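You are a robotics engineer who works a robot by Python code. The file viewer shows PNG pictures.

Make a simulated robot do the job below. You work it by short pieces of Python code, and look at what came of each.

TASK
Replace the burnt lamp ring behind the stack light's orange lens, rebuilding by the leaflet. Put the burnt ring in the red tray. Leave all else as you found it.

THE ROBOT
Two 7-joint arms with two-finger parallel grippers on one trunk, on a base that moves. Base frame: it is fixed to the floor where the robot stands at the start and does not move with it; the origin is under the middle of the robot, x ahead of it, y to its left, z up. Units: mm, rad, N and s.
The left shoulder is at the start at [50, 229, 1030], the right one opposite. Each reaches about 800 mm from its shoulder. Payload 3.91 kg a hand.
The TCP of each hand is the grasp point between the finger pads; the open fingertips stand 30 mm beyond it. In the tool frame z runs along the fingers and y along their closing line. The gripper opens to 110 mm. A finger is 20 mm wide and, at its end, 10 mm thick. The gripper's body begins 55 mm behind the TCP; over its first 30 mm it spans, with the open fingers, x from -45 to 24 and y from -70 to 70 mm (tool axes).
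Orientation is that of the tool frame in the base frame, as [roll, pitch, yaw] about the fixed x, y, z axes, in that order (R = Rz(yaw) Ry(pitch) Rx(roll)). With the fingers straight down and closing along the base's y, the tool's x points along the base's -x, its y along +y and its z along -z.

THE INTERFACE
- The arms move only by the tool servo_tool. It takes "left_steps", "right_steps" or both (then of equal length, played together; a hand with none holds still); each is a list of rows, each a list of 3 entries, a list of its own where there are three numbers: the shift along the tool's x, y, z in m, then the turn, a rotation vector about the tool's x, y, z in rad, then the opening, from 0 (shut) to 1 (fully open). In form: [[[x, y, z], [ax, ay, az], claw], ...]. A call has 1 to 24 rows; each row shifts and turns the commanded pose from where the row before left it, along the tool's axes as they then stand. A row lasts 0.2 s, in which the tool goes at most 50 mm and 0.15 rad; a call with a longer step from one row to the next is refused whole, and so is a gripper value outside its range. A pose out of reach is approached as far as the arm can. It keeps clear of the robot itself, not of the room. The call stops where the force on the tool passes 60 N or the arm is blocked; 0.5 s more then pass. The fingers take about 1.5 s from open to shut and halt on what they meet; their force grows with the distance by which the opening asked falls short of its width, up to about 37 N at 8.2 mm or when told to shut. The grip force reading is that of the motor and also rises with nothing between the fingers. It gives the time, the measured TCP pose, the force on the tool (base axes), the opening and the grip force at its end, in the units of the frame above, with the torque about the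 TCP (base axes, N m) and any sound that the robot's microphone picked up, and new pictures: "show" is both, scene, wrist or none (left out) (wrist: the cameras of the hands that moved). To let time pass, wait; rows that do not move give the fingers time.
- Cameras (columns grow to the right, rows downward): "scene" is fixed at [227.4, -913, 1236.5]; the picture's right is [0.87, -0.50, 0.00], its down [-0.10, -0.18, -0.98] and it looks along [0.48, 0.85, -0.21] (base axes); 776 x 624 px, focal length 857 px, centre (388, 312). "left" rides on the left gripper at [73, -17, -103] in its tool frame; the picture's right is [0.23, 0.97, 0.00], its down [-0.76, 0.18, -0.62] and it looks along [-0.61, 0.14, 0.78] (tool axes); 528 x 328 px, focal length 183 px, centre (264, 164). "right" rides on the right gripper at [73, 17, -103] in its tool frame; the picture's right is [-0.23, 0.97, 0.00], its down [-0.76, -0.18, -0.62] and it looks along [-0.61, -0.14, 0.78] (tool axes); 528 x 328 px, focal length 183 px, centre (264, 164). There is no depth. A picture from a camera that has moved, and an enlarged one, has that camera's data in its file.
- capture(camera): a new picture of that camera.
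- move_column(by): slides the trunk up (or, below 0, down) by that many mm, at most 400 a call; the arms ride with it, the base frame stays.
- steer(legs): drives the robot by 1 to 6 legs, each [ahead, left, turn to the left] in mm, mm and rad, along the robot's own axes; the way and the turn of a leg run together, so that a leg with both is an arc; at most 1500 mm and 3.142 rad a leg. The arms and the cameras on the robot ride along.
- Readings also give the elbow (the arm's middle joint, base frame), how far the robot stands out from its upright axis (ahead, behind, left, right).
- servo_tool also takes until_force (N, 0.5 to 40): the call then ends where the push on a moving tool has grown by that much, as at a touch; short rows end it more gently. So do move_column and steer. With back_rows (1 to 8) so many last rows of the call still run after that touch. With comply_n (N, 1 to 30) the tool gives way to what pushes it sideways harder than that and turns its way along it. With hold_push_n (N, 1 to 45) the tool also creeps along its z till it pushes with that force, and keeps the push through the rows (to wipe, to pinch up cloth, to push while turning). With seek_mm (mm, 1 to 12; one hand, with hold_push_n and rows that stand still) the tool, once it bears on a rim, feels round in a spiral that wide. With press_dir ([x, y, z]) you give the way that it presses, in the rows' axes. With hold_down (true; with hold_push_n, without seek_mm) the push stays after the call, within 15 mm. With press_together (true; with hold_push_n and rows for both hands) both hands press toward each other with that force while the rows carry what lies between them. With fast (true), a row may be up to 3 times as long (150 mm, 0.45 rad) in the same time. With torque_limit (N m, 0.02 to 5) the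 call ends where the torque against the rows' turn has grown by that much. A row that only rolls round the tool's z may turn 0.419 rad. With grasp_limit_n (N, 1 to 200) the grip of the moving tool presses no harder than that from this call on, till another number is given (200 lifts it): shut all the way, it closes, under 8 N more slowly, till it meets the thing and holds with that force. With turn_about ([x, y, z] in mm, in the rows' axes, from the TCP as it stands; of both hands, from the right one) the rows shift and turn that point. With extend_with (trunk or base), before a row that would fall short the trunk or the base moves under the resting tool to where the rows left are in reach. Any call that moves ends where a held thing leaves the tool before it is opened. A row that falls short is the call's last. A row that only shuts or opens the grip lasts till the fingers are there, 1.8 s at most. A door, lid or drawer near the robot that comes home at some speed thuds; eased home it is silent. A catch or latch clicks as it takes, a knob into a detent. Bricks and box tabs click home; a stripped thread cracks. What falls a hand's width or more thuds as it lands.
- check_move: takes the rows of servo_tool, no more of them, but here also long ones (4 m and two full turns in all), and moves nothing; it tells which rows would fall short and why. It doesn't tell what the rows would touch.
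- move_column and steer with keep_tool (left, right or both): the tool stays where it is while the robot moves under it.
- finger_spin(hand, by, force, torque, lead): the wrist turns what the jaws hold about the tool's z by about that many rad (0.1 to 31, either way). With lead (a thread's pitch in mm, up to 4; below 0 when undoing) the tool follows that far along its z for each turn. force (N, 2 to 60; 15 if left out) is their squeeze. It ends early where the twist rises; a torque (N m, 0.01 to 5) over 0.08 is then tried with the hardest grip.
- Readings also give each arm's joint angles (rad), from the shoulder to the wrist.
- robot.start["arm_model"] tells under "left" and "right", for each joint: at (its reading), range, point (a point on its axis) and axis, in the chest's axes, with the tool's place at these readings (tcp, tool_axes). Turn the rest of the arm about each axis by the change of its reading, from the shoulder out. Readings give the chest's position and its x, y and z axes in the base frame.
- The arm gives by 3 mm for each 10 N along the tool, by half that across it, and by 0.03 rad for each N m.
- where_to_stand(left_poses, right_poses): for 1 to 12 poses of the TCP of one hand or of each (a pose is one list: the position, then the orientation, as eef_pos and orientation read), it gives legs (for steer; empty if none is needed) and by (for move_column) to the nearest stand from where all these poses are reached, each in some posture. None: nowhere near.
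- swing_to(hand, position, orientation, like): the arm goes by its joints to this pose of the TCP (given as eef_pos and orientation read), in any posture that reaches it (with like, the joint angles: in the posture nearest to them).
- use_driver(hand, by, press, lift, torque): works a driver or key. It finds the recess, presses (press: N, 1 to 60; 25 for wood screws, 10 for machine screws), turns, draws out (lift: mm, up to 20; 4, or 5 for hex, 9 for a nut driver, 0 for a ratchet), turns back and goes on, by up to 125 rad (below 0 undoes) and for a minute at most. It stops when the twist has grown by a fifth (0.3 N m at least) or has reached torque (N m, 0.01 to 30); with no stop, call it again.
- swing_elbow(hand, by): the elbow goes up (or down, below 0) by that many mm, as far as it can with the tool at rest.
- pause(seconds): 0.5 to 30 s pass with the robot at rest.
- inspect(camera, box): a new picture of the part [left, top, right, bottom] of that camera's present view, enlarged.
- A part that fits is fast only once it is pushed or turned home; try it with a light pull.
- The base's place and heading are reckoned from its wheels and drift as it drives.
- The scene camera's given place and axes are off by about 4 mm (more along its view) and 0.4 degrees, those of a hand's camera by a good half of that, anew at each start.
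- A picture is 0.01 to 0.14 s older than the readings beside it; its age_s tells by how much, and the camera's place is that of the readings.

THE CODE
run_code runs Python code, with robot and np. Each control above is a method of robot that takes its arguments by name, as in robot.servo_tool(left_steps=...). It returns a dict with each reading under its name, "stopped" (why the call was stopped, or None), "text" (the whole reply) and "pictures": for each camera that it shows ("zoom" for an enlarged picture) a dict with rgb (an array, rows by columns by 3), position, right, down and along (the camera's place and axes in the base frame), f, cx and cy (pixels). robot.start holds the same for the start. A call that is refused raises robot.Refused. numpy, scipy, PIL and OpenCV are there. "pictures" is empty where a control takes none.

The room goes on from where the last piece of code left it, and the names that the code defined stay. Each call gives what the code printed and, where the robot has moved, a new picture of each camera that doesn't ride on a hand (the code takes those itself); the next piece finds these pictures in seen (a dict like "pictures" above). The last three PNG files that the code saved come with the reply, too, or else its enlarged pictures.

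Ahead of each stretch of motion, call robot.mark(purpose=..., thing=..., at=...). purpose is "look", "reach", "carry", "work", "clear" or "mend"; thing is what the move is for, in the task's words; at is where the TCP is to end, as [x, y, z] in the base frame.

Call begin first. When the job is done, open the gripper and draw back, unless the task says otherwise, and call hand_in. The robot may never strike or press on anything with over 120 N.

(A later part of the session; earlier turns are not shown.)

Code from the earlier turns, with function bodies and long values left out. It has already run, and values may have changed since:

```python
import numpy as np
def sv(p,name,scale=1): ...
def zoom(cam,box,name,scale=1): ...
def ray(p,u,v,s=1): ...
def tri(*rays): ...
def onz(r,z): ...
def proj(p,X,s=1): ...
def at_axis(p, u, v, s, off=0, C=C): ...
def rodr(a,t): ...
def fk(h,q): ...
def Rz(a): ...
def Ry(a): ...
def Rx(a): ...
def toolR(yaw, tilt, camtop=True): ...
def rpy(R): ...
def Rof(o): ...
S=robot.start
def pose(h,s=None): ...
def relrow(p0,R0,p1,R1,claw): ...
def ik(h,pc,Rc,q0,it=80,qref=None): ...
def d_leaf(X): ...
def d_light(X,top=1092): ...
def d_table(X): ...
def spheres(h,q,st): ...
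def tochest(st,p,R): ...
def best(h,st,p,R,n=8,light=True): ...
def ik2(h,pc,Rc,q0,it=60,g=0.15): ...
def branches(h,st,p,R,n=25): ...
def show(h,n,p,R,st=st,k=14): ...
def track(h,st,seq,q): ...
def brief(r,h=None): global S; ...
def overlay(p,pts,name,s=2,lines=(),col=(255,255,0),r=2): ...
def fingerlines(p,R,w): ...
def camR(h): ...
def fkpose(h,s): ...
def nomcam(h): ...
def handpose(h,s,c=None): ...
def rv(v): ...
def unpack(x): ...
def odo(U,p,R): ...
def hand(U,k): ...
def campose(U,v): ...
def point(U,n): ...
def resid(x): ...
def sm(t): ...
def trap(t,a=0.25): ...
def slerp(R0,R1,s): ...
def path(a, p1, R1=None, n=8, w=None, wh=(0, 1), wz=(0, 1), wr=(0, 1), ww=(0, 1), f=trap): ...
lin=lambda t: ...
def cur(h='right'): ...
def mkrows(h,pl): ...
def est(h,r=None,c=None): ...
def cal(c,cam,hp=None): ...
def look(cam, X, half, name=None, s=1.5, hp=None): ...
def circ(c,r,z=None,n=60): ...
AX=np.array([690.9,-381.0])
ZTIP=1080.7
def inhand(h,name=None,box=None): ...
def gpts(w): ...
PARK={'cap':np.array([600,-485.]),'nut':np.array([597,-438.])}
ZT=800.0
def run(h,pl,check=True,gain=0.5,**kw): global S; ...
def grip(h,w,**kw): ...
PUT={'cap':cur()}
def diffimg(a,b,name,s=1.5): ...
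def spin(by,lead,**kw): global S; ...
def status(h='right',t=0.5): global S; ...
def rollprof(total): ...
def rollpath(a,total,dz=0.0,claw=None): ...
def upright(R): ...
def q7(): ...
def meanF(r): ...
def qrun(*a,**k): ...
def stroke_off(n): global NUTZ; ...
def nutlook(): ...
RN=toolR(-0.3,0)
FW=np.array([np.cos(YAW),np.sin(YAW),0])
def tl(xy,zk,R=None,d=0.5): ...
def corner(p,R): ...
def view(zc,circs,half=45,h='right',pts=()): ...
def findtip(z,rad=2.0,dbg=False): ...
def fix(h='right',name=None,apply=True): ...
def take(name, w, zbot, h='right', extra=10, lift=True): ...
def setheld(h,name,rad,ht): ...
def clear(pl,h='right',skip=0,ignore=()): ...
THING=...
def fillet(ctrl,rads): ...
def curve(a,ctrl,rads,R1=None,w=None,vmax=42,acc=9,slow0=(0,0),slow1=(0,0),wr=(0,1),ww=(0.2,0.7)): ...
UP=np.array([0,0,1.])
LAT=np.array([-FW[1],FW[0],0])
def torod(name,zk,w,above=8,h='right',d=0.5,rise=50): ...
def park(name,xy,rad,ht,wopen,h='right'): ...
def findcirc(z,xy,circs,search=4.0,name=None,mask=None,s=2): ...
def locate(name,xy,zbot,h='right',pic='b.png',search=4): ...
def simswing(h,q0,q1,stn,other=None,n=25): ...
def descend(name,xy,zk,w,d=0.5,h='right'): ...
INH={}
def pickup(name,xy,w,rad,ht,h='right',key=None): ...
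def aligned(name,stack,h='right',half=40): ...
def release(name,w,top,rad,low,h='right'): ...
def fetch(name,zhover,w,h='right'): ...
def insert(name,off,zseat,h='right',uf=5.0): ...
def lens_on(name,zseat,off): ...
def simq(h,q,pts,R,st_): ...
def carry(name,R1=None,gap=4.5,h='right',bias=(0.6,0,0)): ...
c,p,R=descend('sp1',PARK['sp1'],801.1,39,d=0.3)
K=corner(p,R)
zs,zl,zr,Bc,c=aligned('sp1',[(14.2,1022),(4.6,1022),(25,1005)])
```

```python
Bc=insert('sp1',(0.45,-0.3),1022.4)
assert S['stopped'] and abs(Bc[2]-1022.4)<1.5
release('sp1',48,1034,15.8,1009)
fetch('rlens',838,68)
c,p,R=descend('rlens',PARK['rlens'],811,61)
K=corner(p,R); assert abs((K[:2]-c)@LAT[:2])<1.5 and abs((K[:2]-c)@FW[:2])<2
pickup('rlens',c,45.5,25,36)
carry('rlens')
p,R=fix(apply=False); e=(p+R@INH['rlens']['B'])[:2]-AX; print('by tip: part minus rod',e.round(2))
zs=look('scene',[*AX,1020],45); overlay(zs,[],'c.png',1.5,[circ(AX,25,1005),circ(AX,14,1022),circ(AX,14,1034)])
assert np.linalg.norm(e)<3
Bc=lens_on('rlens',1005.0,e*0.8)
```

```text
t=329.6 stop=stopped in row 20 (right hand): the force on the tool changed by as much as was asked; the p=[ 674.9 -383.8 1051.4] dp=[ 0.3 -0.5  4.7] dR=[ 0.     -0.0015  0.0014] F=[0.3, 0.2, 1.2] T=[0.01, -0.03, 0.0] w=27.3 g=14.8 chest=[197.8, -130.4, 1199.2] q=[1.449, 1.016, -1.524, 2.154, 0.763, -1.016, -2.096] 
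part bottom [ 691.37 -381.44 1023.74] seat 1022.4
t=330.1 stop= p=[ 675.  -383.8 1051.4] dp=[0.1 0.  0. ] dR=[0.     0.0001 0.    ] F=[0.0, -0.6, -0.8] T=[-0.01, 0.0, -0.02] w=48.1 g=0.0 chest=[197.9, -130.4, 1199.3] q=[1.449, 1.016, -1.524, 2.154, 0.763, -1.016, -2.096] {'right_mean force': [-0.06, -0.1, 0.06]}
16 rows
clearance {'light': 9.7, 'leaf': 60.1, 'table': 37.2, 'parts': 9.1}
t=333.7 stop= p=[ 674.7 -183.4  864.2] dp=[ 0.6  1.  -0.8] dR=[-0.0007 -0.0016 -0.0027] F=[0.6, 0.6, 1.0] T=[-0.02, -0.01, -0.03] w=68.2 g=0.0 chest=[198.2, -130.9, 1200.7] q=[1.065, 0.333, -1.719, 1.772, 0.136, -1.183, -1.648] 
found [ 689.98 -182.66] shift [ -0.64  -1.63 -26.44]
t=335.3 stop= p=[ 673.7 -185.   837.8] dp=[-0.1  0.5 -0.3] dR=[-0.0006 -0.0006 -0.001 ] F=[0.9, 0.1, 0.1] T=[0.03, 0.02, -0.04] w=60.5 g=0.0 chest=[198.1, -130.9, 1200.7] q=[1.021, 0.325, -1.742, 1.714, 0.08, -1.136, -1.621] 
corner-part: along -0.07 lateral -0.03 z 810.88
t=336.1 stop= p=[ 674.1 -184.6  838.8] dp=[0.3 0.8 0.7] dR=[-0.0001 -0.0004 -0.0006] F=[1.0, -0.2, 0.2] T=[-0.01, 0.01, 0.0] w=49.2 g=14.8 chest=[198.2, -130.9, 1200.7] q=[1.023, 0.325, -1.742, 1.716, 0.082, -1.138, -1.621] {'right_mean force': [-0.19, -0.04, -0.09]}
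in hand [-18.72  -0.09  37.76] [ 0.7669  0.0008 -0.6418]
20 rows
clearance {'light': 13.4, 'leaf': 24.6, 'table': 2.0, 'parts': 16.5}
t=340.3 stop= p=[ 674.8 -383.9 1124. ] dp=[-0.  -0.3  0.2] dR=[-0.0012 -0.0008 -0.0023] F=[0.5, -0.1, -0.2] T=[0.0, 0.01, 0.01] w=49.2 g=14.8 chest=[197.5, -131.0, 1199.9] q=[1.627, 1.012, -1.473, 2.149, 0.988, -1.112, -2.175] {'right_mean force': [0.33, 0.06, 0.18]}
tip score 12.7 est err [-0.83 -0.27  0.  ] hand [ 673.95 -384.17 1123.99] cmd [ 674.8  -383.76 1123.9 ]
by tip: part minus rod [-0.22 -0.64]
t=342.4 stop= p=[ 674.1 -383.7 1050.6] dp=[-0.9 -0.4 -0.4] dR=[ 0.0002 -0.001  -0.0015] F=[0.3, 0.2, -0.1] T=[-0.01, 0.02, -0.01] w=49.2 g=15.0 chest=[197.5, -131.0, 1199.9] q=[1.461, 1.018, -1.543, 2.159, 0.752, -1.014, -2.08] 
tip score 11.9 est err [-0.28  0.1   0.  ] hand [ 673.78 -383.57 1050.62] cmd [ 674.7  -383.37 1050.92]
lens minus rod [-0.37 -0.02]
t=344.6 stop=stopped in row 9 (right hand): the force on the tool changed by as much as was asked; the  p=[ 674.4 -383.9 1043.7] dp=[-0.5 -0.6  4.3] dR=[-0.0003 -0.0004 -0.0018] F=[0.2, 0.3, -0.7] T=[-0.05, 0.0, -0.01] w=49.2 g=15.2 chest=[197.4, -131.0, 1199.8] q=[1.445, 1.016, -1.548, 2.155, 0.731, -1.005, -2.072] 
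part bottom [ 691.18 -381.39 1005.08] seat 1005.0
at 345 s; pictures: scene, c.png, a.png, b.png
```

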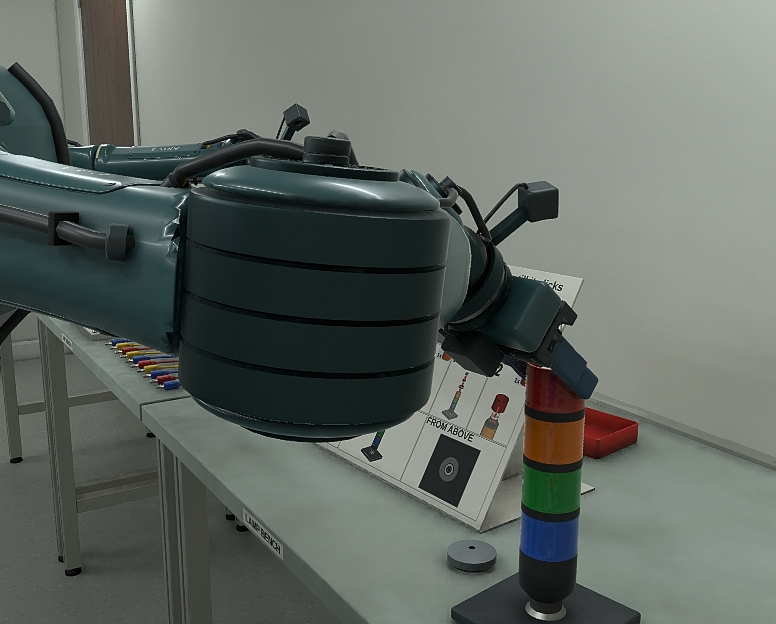

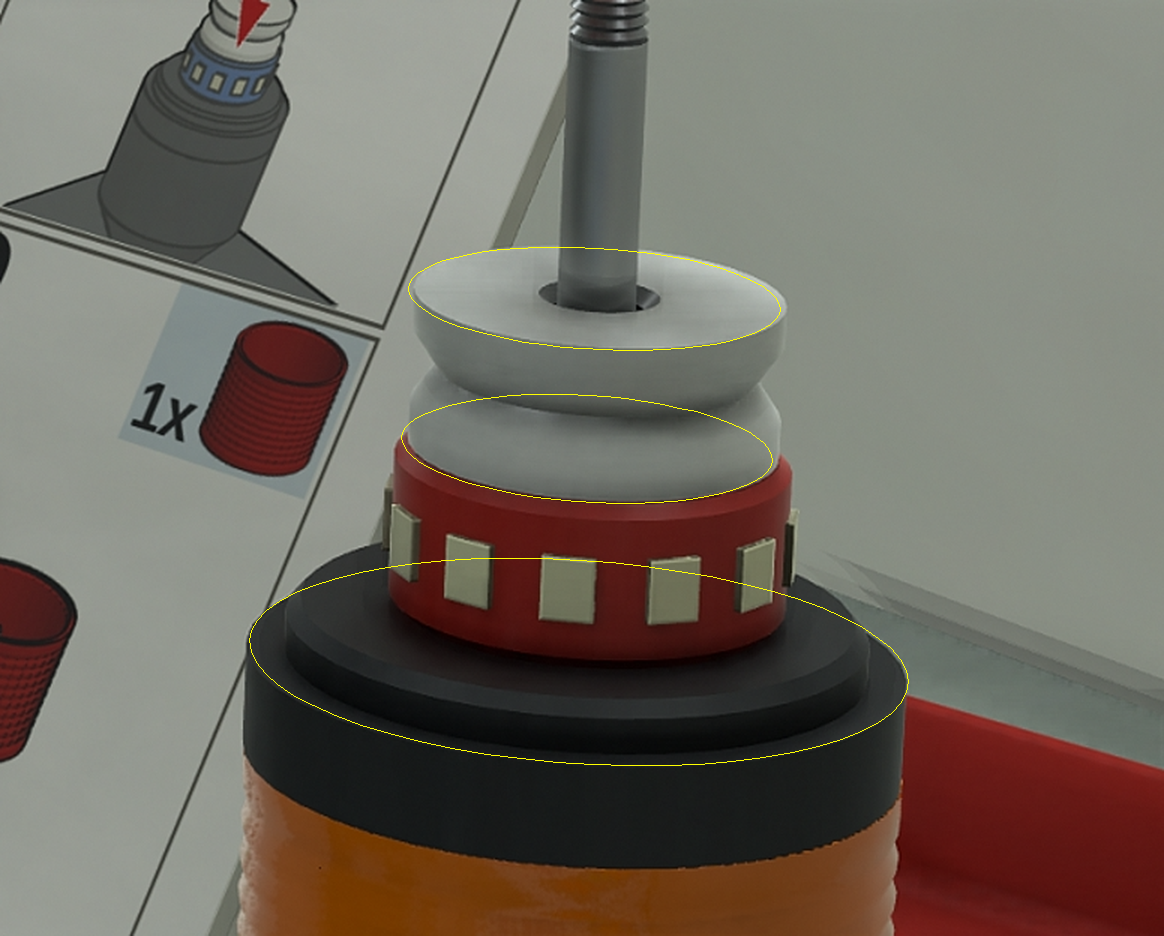

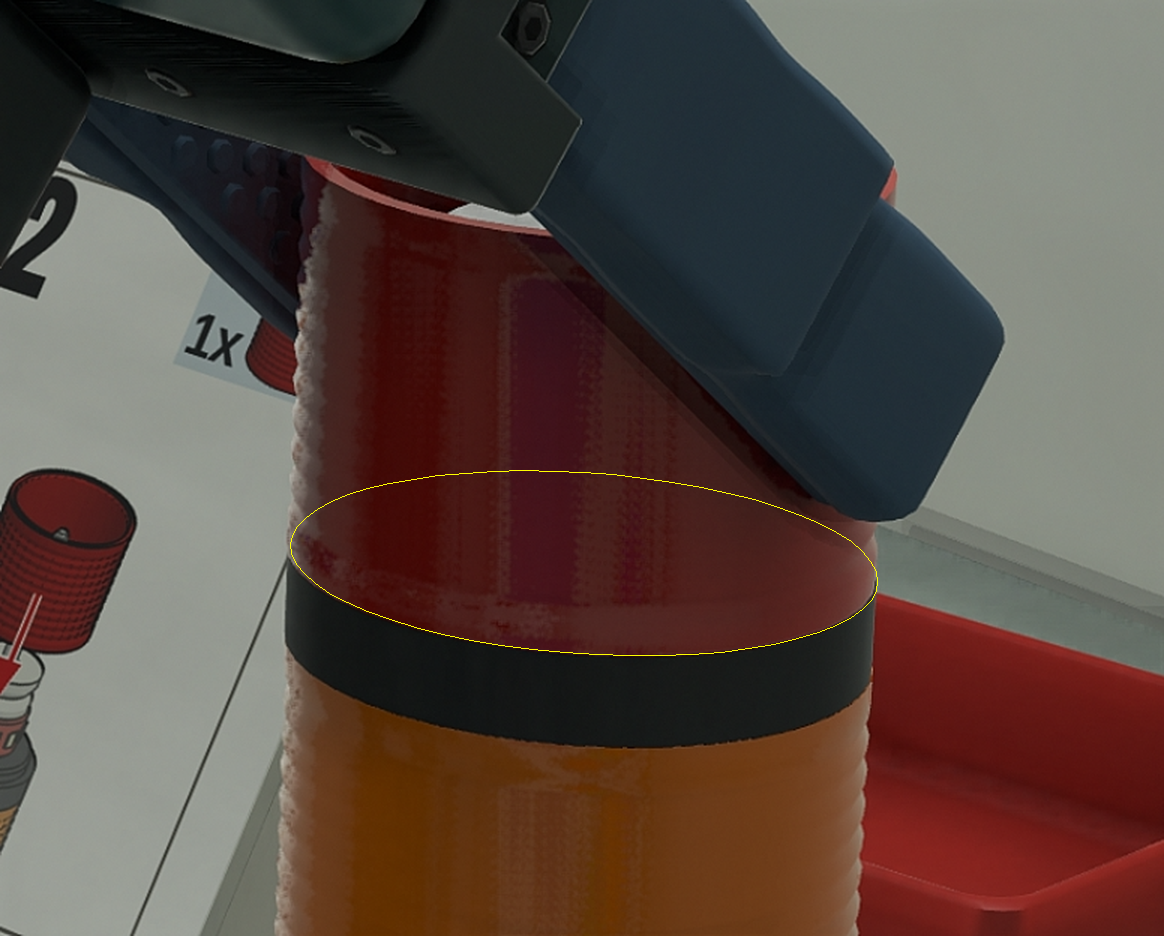

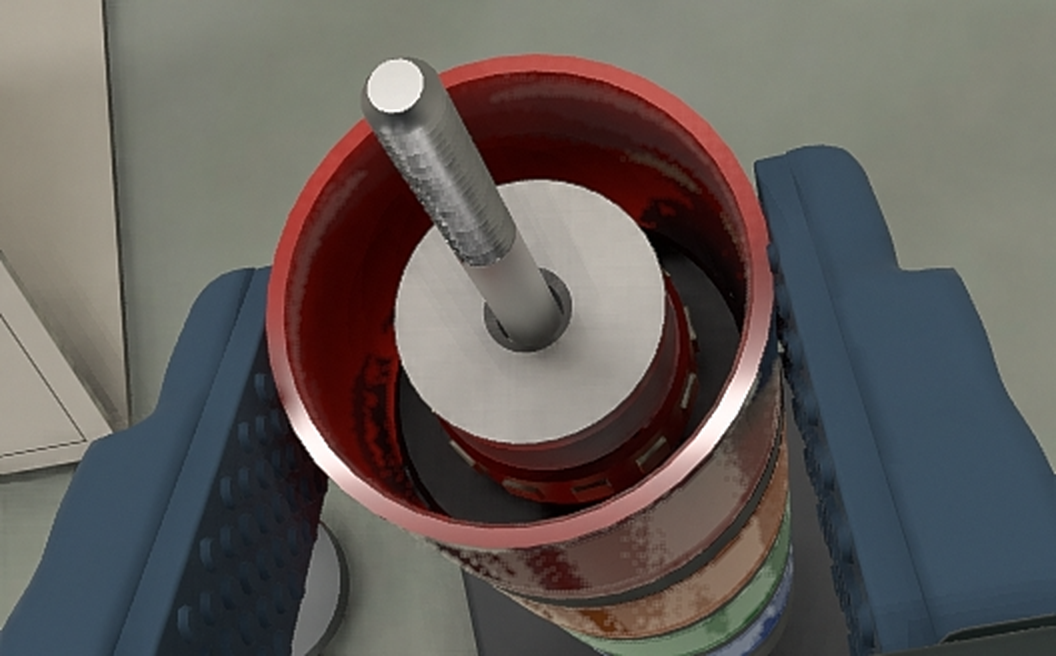

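```python
release('rlens',66,1041,25,1041)
fetch('lid',820,66)
c,p,R=descend('lid',PARK['lid'],805.0,60)
K=corner(p,R); assert abs((K[:2]-c)@LAT[:2])<1.5 and abs((K[:2]-c)@FW[:2])<1.5 and K[2]<806.2
pickup('lid',c,44.5,25,16)
carry('lid')
zs,zl,zr,Bc,c=aligned('lid',[(25,1041),(23.2,1041),(25,1005)])
```

```text
t=345.2 stop= p=[ 674.5 -383.9 1043.7] dp=[ 0.1  0.  -0. ] dR=[0. 0. 0.] F=[0.2, 0.2, 0.2] T=[-0.01, 0.0, -0.02] w=66.0 g=0.0 chest=[197.4, -131.0, 1199.9] q=[1.445, 1.016, -1.548, 2.155, 0.731, -1.005, -2.072] {'right_mean force': [0.21, -0.08, -0.07]}
15 rows
clearance {'light': 7.5, 'leaf': 52.5, 'table': 19.2, 'parts': 8.6}
t=348.6 stop= p=[ 684.  -259.3  845.5] dp=[-0.1  1.1 -1.4] dR=[-0.0012 -0.0014  0.0036] F=[0.2, 0.3, -0.2] T=[-0.02, 0.02, -0.01] w=66.0 g=0.0 chest=[197.5, -131.0, 1199.8] q=[1.049, 0.539, -1.716, 1.794, 0.108, -1.002, -1.684] 
found [ 698.5  -258.86] shift [ -1.4   -2.   -13.93]
t=349.7 stop= p=[ 681.9 -262.1  832.7] dp=[-0.7 -0.3  0.4] dR=[-0.0022 -0.0009  0.0026] F=[0.2, 0.0, -0.2] T=[-0.01, 0.0, 0.02] w=59.6 g=0.1 chest=[197.4, -131.0, 1199.8] q=[1.025, 0.538, -1.723, 1.77, 0.075, -0.981, -1.67] 
corner-part: along -0.17 lateral 0.05 z 805.75
t=350.4 stop= p=[ 681.9 -261.7  832.6] dp=[-0.5  0.2  0.2] dR=[-0.0013 -0.0007  0.0024] F=[0.8, 0.3, -0.1] T=[0.01, 0.0, -0.03] w=49.0 g=18.2 chest=[197.5, -131.0, 1199.8] q=[1.025, 0.536, -1.723, 1.77, 0.075, -0.981, -1.67] {'right_mean force': [0.2, -0.41, 0.02]}
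in hand [-1.42e+01 -3.00e-02  3.38e+01] [ 0.7668  0.0027 -0.6419]
19 rows
clearance {'light': 13.4, 'leaf': 40.7, 'table': 2.0, 'parts': 94.2}
t=354.3 stop= p=[ 675.6 -384.1 1118.4] dp=[ 0.6 -0.6  0.6] dR=[-0.0021 -0.0023  0.0055] F=[-0.7, 0.4, -0.2] T=[0.01, 0.05, 0.0] w=49.0 g=17.9 chest=[197.4, -131.0, 1200.0] q=[1.607, 1.014, -1.47, 2.149, 0.974, -1.101, -2.182] {'right_mean force': [0.33, 0.28, 0.12]}
by readings: part bottom [ 692.19 -381.58 1085.83]
stack seen at [ 691.2  -380.94] -> part minus rod [ 0.99 -0.64]
at 354 s; pictures: scene, a.png, c.png, b.png
```

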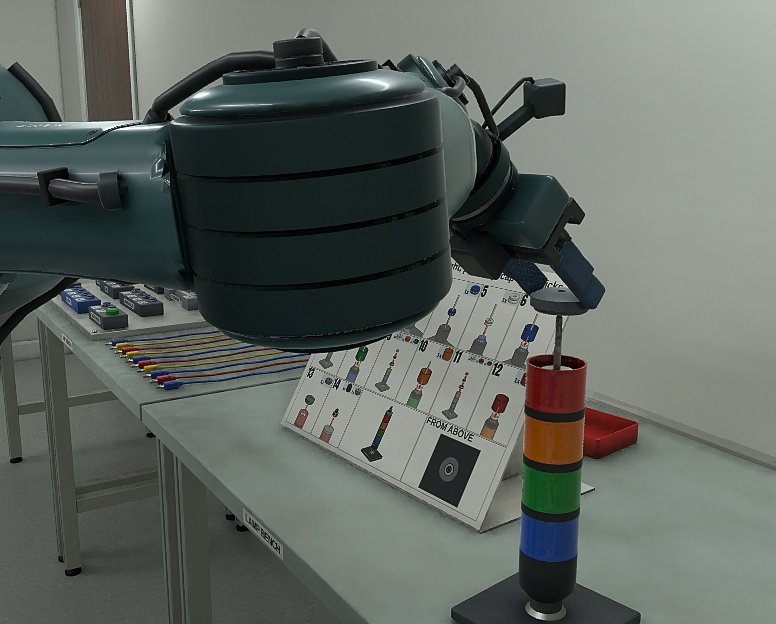

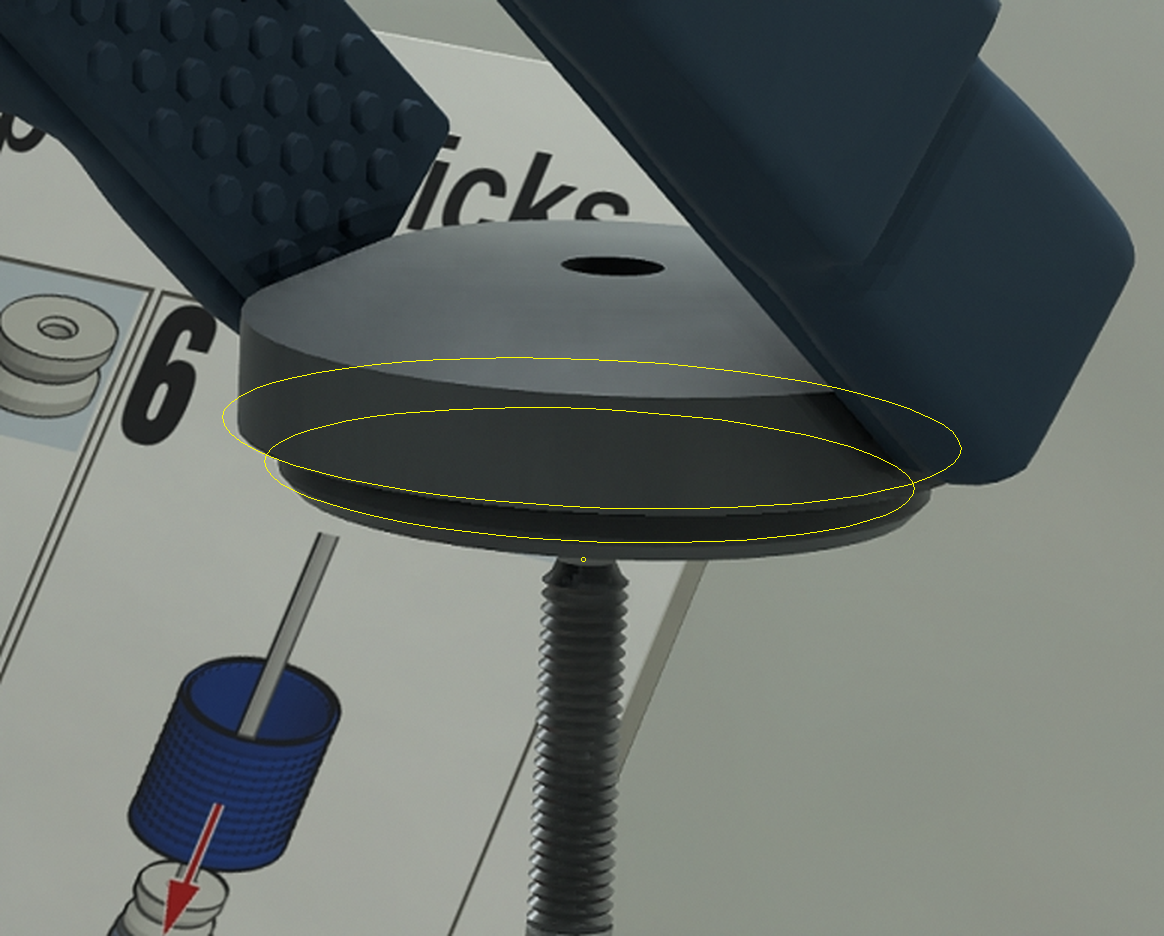

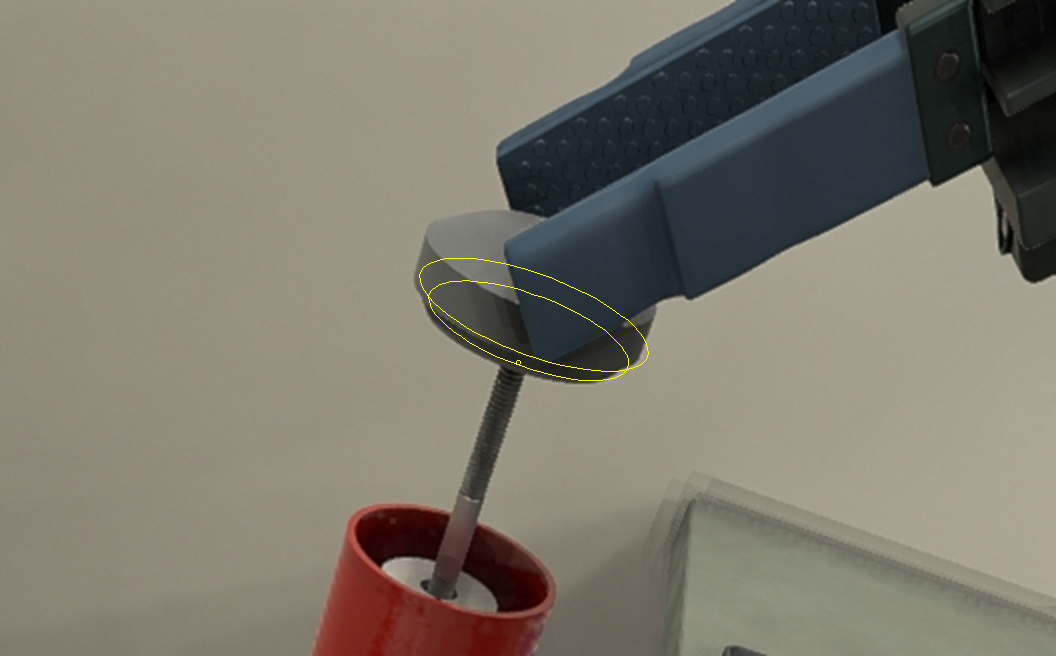

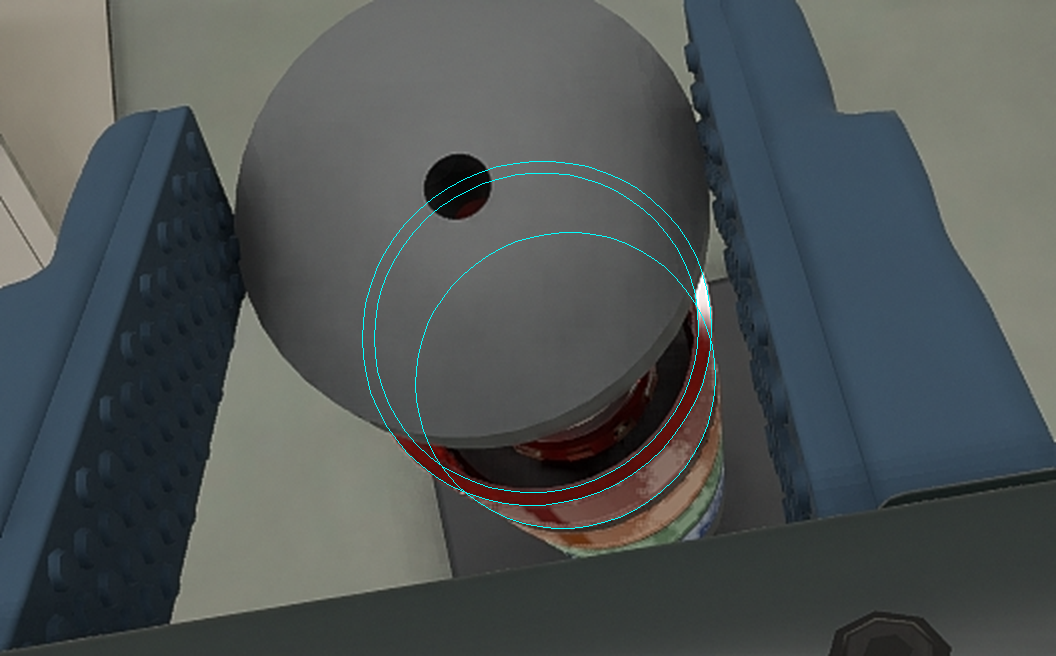

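```python
Bc=insert('lid',(0.75,-0.5),1037.3)
zs=look('scene',[*AX,1050],50); overlay(zs,[],'a.png',1.5,[circ(AX,25,1041),circ(AX,25,1049.1)])
zr=look('right',[*AX,1050],50,'b.png',2)
```

```text
t=358.5 stop=stopped in row 17 (right hand): the force on the tool changed by as much as was asked; the p=[ 674.3 -383.4 1069.8] dp=[-0.2 -0.   3.6] dR=[ 0.0011 -0.0046  0.0033] F=[-0.2, -0.4, 0.7] T=[-0.02, 0.01, -0.01] w=49.0 g=17.8 chest=[197.4, -131.0, 1199.9] q=[1.496, 1.019, -1.515, 2.161, 0.815, -1.033, -2.117] 
part bottom [ 690.99 -380.71 1037.28] seat 1037.3
at 358 s; pictures: scene, a.png, b.png
```

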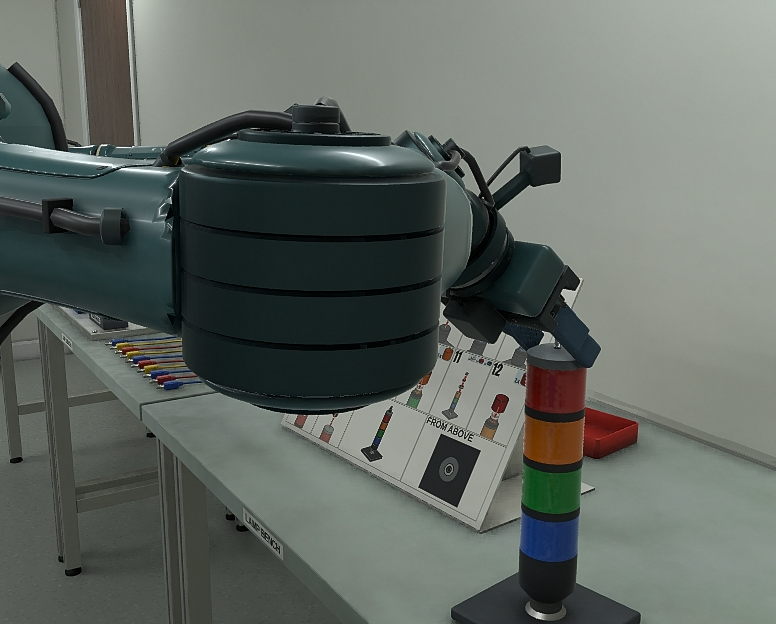

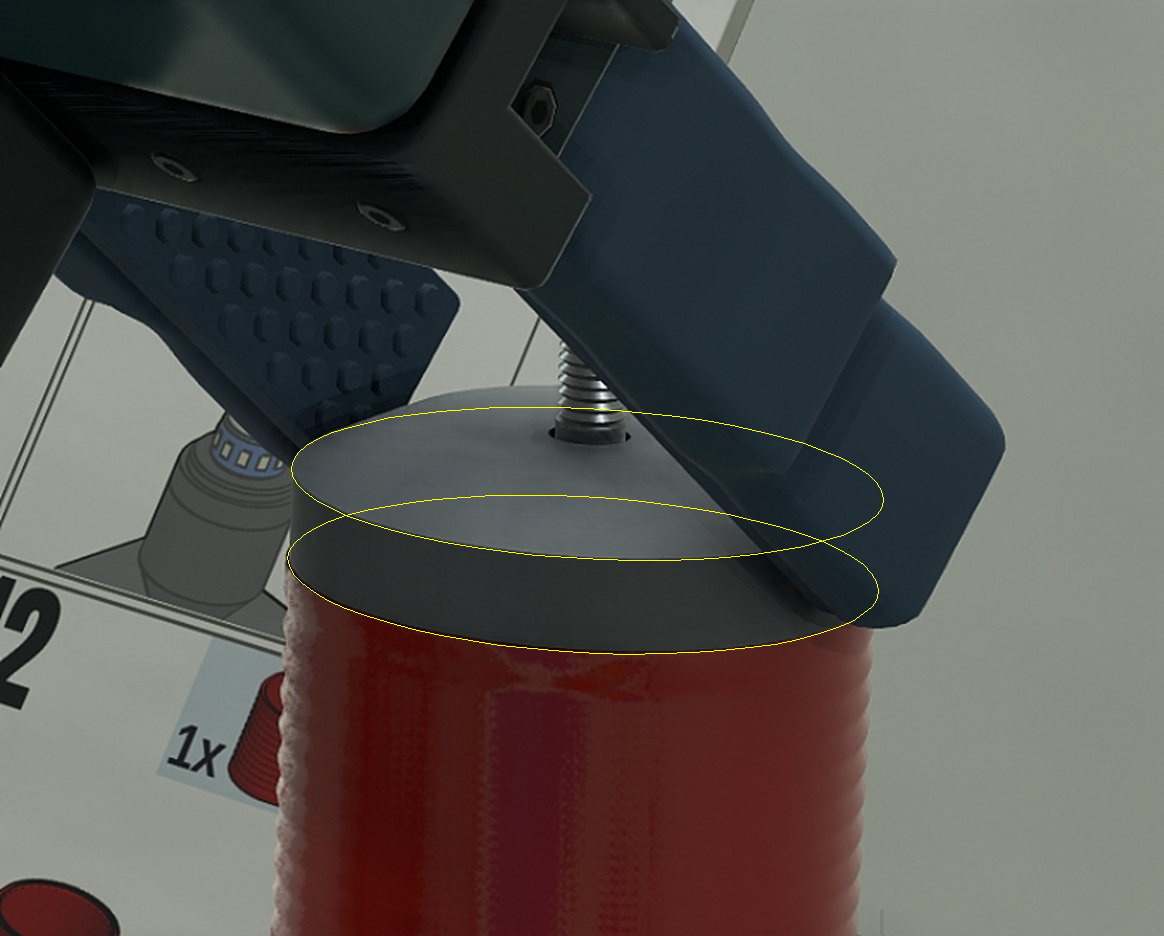

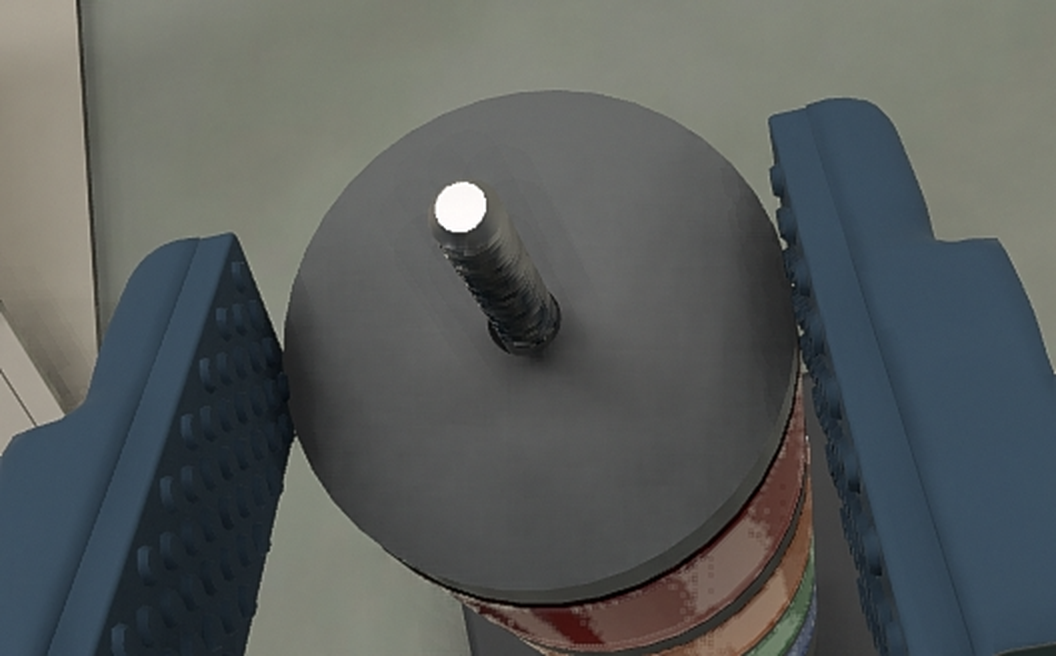

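```python
release('lid',66,1053,25,1049)
pn=PUT['nut'][0]; robot.mark(purpose='reach',thing='nut',at=list(map(float,pn)))
a=cur(); Q=np.r_[pn[:2],848]
pl=curve(a,[a[0]-FW*10+UP*8,a[0]-FW*80+UP*12,Q+UP*130+[-8,-8,0],Q],[(10,20),(35,50),(60,60)],RN,40,slow0=(25,14),slow1=(10,12),ww=(0.4,0.8),wr=(0.3,0.95),vmax=32)
print(len(pl)); m=clear(pl,skip=1); assert m['light']>6 and m['parts']>3
r=run('right',pl)
c,p,R=locate('nut',pn[:2],ZT); print(c,p+R@[0,0,p[2]-ZT-10])
```

```text
t=359.1 stop= p=[ 674.4 -383.  1070. ] dp=[0.1 0.4 0.2] dR=[ 0.0045  0.0084 -0.0007] F=[-0.4, -0.3, -0.5] T=[0.0, 0.05, -0.03] w=65.9 g=0.3 chest=[197.4, -131.0, 1200.0] q=[1.497, 1.019, -1.515, 2.157, 0.829, -1.033, -2.121] {'right_mean force': [0.1, 0.05, 0.61]}
15
clearance {'light': 8.9, 'leaf': 228.0, 'table': 18.0, 'parts': 9.6}
t=362.5 stop= p=[ 594.8 -438.1  848. ] dp=[ 0.1  1.3 -0. ] dR=[-0.0011  0.0017 -0.0035] F=[0.6, -0.1, -0.4] T=[-0.04, -0.03, 0.0] w=40.5 g=0.1 chest=[198.1, -130.4, 1197.8] q=[1.271, 0.881, -1.688, 1.747, 1.312, -1.269, -2.079] 
[ 595.76209548 -439.25482979] [ 594.76383668 -438.09500872  810.00007499]
at 362 s; pictures: scene, b.png
```

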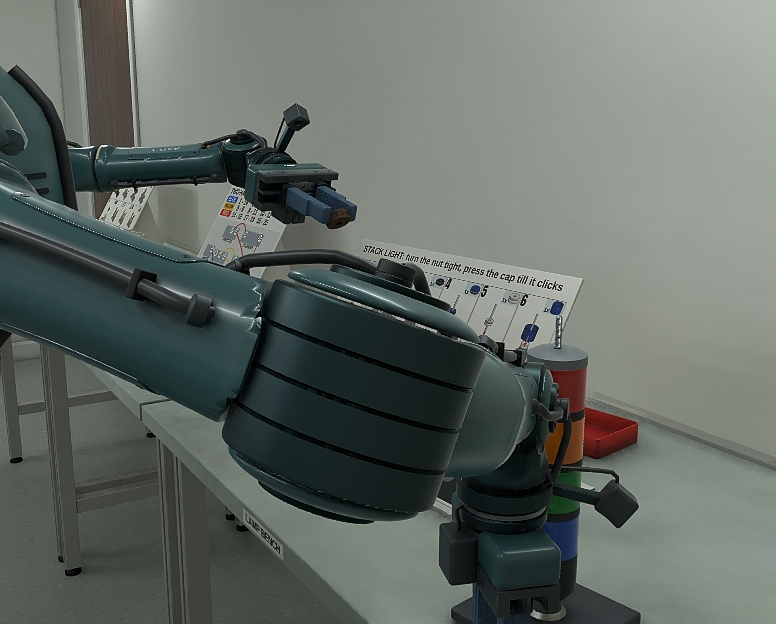

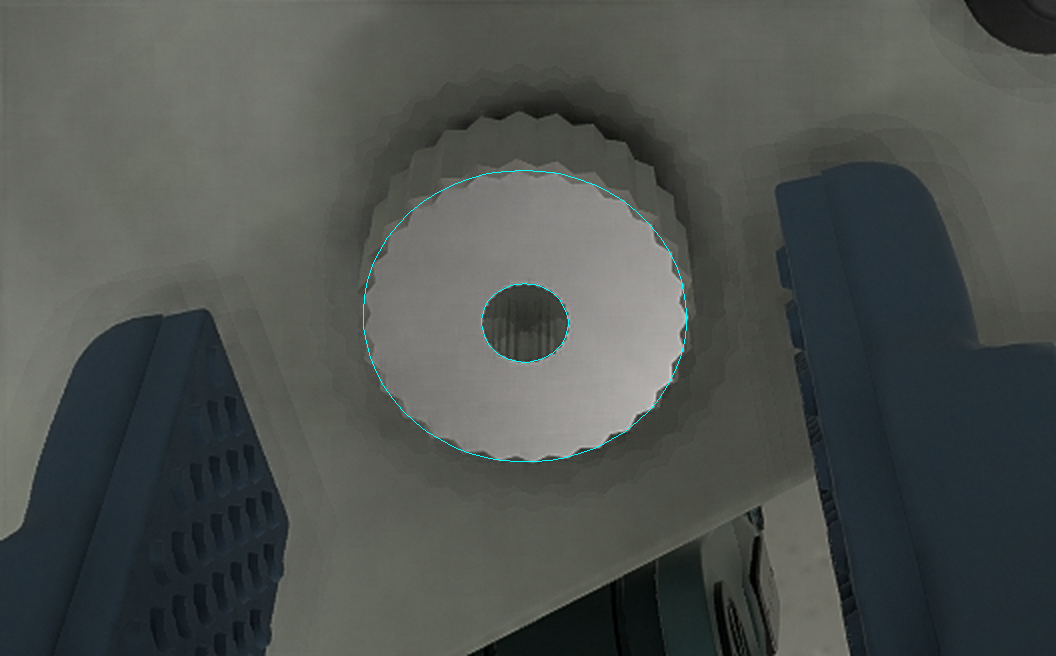

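```python
def descend_td(name,xy,ztcp,w):
    h='right'; c,p,R=locate(name,xy,ZT,h,None); a=cur()
    sh=np.r_[c-(p+R[:,2]*(p[2]-ZT-8))[:2],ztcp-0.5*(p[2]+a[0][2])]; print('shift',sh.round(2))
    pl=path(a,a[0]+sh,a[1],n=4,w=w,wh=(0,0.6)); r=run(h,pl+[pl[-1]],gain=0.3)
    c,p,R=locate(name,c,ZT,h,'b.png'); e=R.T@(np.r_[c,ZT+8]-p); print('part in tool',e.round(2)); return c,e
c,e=descend_td('nut',pn[:2],833.2,35)
assert abs(e[0])<0.8 and abs(e[1])<1.5
pickup('nut',c,21.0,13,14)
RN2=toolR(-0.05,0)
def carry_td(name,R1,gap=4.0):
    tgt=np.r_[AX,ZTIP+gap]-R1@INH[name]['B']
    robot.mark(purpose='carry',thing=THING[name],at=list(map(float,tgt)))
    a=cur(); top=tgt+UP*9
    pl=curve(a,[np.r_[a[0][:2],top[2]],top,tgt],[(60,45),(25,7)],R1,slow0=(8,10),slow1=(14,8),wr=(0.4,0.85)); pl+=[pl[-1]]*2
    print(len(pl),'rows'); m=clear(pl); assert m['light']>3 and m['parts']>4
    r=run('right',pl); assert r['stopped'] is None
carry_td('nut',RN2)
zs,zl,zr,Bc,c=aligned('nut',[(25,1049.1),(3.5,1052.8)],half=30)
```

```text
shift [  1.    -1.16 -14.78]
t=364.2 stop= p=[ 595.4 -439.8  833.8] dp=[-0.4  0.1  0.6] dR=[ 0.0016  0.0022 -0.0032] F=[0.4, -0.4, 0.6] T=[0.01, 0.0, 0.02] w=35.3 g=0.1 chest=[198.2, -130.4, 1197.8] q=[1.244, 0.867, -1.693, 1.714, 1.299, -1.241, -2.091] 
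part in tool [-0.84 -0.6  25.81]
Traceback (most recent call last):
  File "code85", line 8, in <module>
    assert abs(e[0])<0.8 and abs(e[1])<1.5
           ^^^^^^^^^^^^^^^^^^^^^^^^^^^^^^^
AssertionError
at 364 s; pictures: scene, b.png
```

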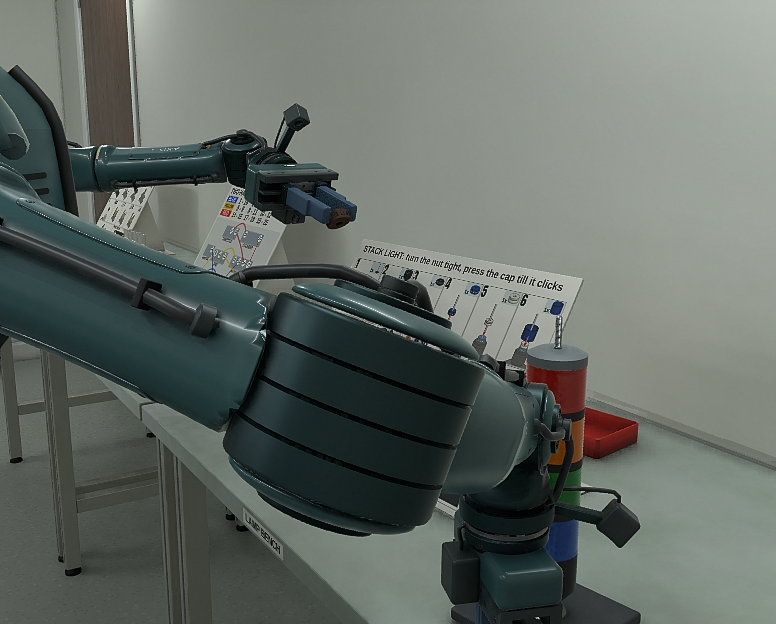

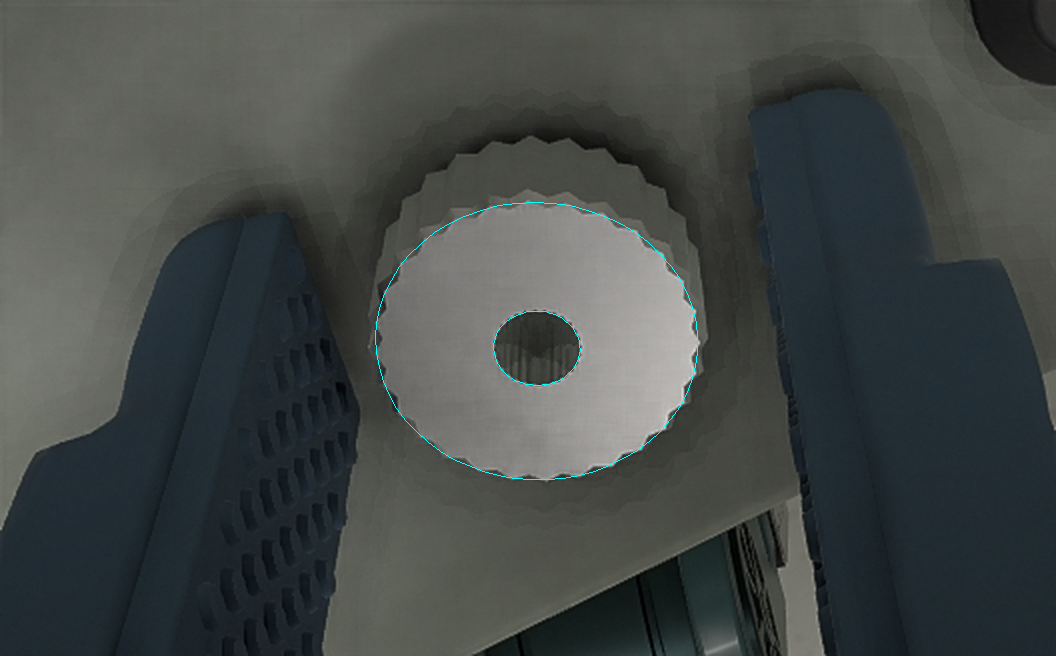

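```python
import inspect as _i
status()
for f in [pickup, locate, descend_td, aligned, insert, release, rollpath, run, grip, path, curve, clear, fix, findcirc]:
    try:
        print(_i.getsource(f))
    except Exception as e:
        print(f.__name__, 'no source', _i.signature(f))
print(c, pn)
```

```text
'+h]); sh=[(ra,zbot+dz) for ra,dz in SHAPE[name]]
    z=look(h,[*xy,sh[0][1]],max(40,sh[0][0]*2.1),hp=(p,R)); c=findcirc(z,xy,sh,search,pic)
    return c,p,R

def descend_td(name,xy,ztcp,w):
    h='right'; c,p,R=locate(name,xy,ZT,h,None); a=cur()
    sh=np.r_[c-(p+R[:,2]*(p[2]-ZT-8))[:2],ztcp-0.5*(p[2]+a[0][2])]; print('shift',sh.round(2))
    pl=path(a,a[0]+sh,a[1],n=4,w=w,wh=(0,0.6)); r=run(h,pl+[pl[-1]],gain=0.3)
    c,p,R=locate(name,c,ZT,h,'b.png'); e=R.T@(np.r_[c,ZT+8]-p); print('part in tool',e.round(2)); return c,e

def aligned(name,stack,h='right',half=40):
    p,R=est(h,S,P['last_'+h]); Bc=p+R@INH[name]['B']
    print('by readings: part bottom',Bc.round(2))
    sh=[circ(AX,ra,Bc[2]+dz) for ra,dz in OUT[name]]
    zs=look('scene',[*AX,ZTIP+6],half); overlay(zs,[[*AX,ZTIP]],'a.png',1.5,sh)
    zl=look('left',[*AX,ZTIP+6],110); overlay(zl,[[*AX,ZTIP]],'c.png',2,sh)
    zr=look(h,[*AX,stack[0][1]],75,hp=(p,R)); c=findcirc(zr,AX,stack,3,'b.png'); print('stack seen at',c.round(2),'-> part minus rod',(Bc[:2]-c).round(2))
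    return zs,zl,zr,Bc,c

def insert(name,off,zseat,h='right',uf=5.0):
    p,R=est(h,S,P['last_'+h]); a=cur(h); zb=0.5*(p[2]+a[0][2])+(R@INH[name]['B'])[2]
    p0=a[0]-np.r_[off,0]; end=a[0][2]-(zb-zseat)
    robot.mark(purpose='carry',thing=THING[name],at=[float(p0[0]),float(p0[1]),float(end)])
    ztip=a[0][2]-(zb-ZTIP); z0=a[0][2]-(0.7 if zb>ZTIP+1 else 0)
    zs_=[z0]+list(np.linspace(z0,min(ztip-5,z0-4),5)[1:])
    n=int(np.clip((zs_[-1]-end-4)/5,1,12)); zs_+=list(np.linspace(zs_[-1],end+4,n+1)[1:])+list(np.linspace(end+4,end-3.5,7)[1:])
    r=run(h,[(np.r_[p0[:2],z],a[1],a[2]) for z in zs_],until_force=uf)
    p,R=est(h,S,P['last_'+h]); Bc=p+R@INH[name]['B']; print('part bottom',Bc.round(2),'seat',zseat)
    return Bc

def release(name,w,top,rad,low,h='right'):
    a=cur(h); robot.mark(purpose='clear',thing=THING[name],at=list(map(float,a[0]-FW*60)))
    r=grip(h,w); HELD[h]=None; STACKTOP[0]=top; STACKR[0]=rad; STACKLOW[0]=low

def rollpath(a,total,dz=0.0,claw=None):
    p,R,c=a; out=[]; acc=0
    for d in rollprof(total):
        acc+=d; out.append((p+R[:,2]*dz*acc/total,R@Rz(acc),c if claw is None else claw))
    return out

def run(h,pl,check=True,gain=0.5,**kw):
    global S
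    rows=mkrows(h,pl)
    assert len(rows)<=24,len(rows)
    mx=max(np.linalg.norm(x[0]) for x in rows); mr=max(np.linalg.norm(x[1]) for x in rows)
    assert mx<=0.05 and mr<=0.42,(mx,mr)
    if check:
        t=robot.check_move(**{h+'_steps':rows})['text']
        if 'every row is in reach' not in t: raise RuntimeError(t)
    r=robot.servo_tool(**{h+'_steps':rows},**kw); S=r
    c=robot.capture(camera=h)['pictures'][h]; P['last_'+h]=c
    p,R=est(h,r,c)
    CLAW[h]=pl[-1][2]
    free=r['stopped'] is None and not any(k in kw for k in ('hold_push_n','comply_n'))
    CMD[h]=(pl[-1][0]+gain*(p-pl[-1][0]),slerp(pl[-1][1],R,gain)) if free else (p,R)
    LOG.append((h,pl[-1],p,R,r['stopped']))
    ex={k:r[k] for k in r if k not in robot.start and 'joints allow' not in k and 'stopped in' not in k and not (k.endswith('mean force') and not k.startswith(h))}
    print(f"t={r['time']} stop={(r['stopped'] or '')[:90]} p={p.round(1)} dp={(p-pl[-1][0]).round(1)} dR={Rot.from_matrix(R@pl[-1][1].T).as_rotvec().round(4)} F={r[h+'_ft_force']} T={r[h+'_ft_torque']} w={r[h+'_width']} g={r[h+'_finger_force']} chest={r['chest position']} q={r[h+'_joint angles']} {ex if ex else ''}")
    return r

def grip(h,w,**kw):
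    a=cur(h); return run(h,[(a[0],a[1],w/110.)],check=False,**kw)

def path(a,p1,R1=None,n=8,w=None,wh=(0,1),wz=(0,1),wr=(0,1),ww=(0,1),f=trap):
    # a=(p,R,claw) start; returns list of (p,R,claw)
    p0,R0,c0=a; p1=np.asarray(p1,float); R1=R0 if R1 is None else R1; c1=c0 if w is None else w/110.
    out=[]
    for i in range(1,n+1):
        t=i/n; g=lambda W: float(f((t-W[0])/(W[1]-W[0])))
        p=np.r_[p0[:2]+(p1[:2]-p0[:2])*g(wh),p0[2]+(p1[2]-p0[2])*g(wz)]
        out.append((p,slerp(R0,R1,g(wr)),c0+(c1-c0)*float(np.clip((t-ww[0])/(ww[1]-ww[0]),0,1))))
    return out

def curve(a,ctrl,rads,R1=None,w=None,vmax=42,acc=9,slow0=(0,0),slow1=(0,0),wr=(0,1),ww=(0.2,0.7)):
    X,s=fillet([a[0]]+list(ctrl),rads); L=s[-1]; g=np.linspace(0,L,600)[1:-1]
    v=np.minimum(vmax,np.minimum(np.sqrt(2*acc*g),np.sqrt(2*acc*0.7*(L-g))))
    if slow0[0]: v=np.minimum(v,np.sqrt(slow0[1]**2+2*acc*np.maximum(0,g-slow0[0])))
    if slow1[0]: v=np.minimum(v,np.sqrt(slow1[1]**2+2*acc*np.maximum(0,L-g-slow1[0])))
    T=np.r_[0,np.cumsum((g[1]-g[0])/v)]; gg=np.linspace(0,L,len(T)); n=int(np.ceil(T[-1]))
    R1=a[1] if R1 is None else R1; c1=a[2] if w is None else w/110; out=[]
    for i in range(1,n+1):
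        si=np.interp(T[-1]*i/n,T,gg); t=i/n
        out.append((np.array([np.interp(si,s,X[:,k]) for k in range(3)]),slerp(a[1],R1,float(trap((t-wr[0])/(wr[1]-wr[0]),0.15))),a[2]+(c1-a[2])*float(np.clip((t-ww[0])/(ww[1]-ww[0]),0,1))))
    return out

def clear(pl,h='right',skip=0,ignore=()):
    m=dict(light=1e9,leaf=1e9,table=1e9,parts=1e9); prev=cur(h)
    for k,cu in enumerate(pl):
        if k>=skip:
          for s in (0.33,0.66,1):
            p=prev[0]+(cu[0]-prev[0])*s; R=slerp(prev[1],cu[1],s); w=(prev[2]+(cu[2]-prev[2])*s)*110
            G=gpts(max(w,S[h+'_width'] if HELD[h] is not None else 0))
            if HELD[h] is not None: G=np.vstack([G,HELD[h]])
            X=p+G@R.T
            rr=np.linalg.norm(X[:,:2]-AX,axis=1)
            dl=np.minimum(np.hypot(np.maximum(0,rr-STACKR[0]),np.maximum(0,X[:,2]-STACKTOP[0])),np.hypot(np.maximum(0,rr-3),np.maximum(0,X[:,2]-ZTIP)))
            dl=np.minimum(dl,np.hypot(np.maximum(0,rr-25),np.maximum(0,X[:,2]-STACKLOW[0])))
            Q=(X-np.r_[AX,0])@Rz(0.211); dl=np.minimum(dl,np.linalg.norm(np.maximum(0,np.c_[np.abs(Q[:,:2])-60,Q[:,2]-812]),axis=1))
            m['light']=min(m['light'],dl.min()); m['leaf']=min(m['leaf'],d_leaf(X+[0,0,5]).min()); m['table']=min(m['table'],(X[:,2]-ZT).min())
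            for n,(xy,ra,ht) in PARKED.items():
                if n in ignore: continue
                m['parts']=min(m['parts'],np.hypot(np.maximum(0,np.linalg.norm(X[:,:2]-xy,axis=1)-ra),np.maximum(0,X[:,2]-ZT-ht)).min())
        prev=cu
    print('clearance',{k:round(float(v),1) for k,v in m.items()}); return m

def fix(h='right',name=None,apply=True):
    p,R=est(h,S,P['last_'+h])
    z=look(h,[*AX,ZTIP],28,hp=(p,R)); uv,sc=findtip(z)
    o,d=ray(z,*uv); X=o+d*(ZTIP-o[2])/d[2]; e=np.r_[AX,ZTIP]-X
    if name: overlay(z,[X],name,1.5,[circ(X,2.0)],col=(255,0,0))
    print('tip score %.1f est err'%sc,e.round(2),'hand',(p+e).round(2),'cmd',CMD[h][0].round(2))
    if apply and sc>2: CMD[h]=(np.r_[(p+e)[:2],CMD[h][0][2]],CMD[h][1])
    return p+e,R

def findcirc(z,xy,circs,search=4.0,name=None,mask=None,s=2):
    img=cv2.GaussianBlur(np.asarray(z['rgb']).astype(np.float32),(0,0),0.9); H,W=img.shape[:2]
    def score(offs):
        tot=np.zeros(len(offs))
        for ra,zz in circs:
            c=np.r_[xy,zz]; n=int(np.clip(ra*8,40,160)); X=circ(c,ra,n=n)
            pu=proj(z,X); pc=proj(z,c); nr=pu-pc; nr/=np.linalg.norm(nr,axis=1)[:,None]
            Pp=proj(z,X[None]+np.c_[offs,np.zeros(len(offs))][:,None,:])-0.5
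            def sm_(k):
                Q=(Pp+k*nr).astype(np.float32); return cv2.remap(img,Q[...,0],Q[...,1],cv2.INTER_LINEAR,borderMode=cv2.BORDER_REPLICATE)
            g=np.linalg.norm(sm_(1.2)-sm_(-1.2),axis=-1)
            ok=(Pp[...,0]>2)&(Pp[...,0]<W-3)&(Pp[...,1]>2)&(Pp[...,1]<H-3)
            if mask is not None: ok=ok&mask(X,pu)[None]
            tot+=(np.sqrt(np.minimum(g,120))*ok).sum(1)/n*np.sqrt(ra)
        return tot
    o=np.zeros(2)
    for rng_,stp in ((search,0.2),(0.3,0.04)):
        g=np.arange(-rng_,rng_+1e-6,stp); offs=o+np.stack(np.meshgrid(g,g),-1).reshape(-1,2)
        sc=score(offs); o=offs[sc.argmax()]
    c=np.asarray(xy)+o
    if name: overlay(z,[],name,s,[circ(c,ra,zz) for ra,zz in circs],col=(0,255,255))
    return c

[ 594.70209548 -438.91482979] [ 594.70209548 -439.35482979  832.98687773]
at 365 s; pictures: scene
```

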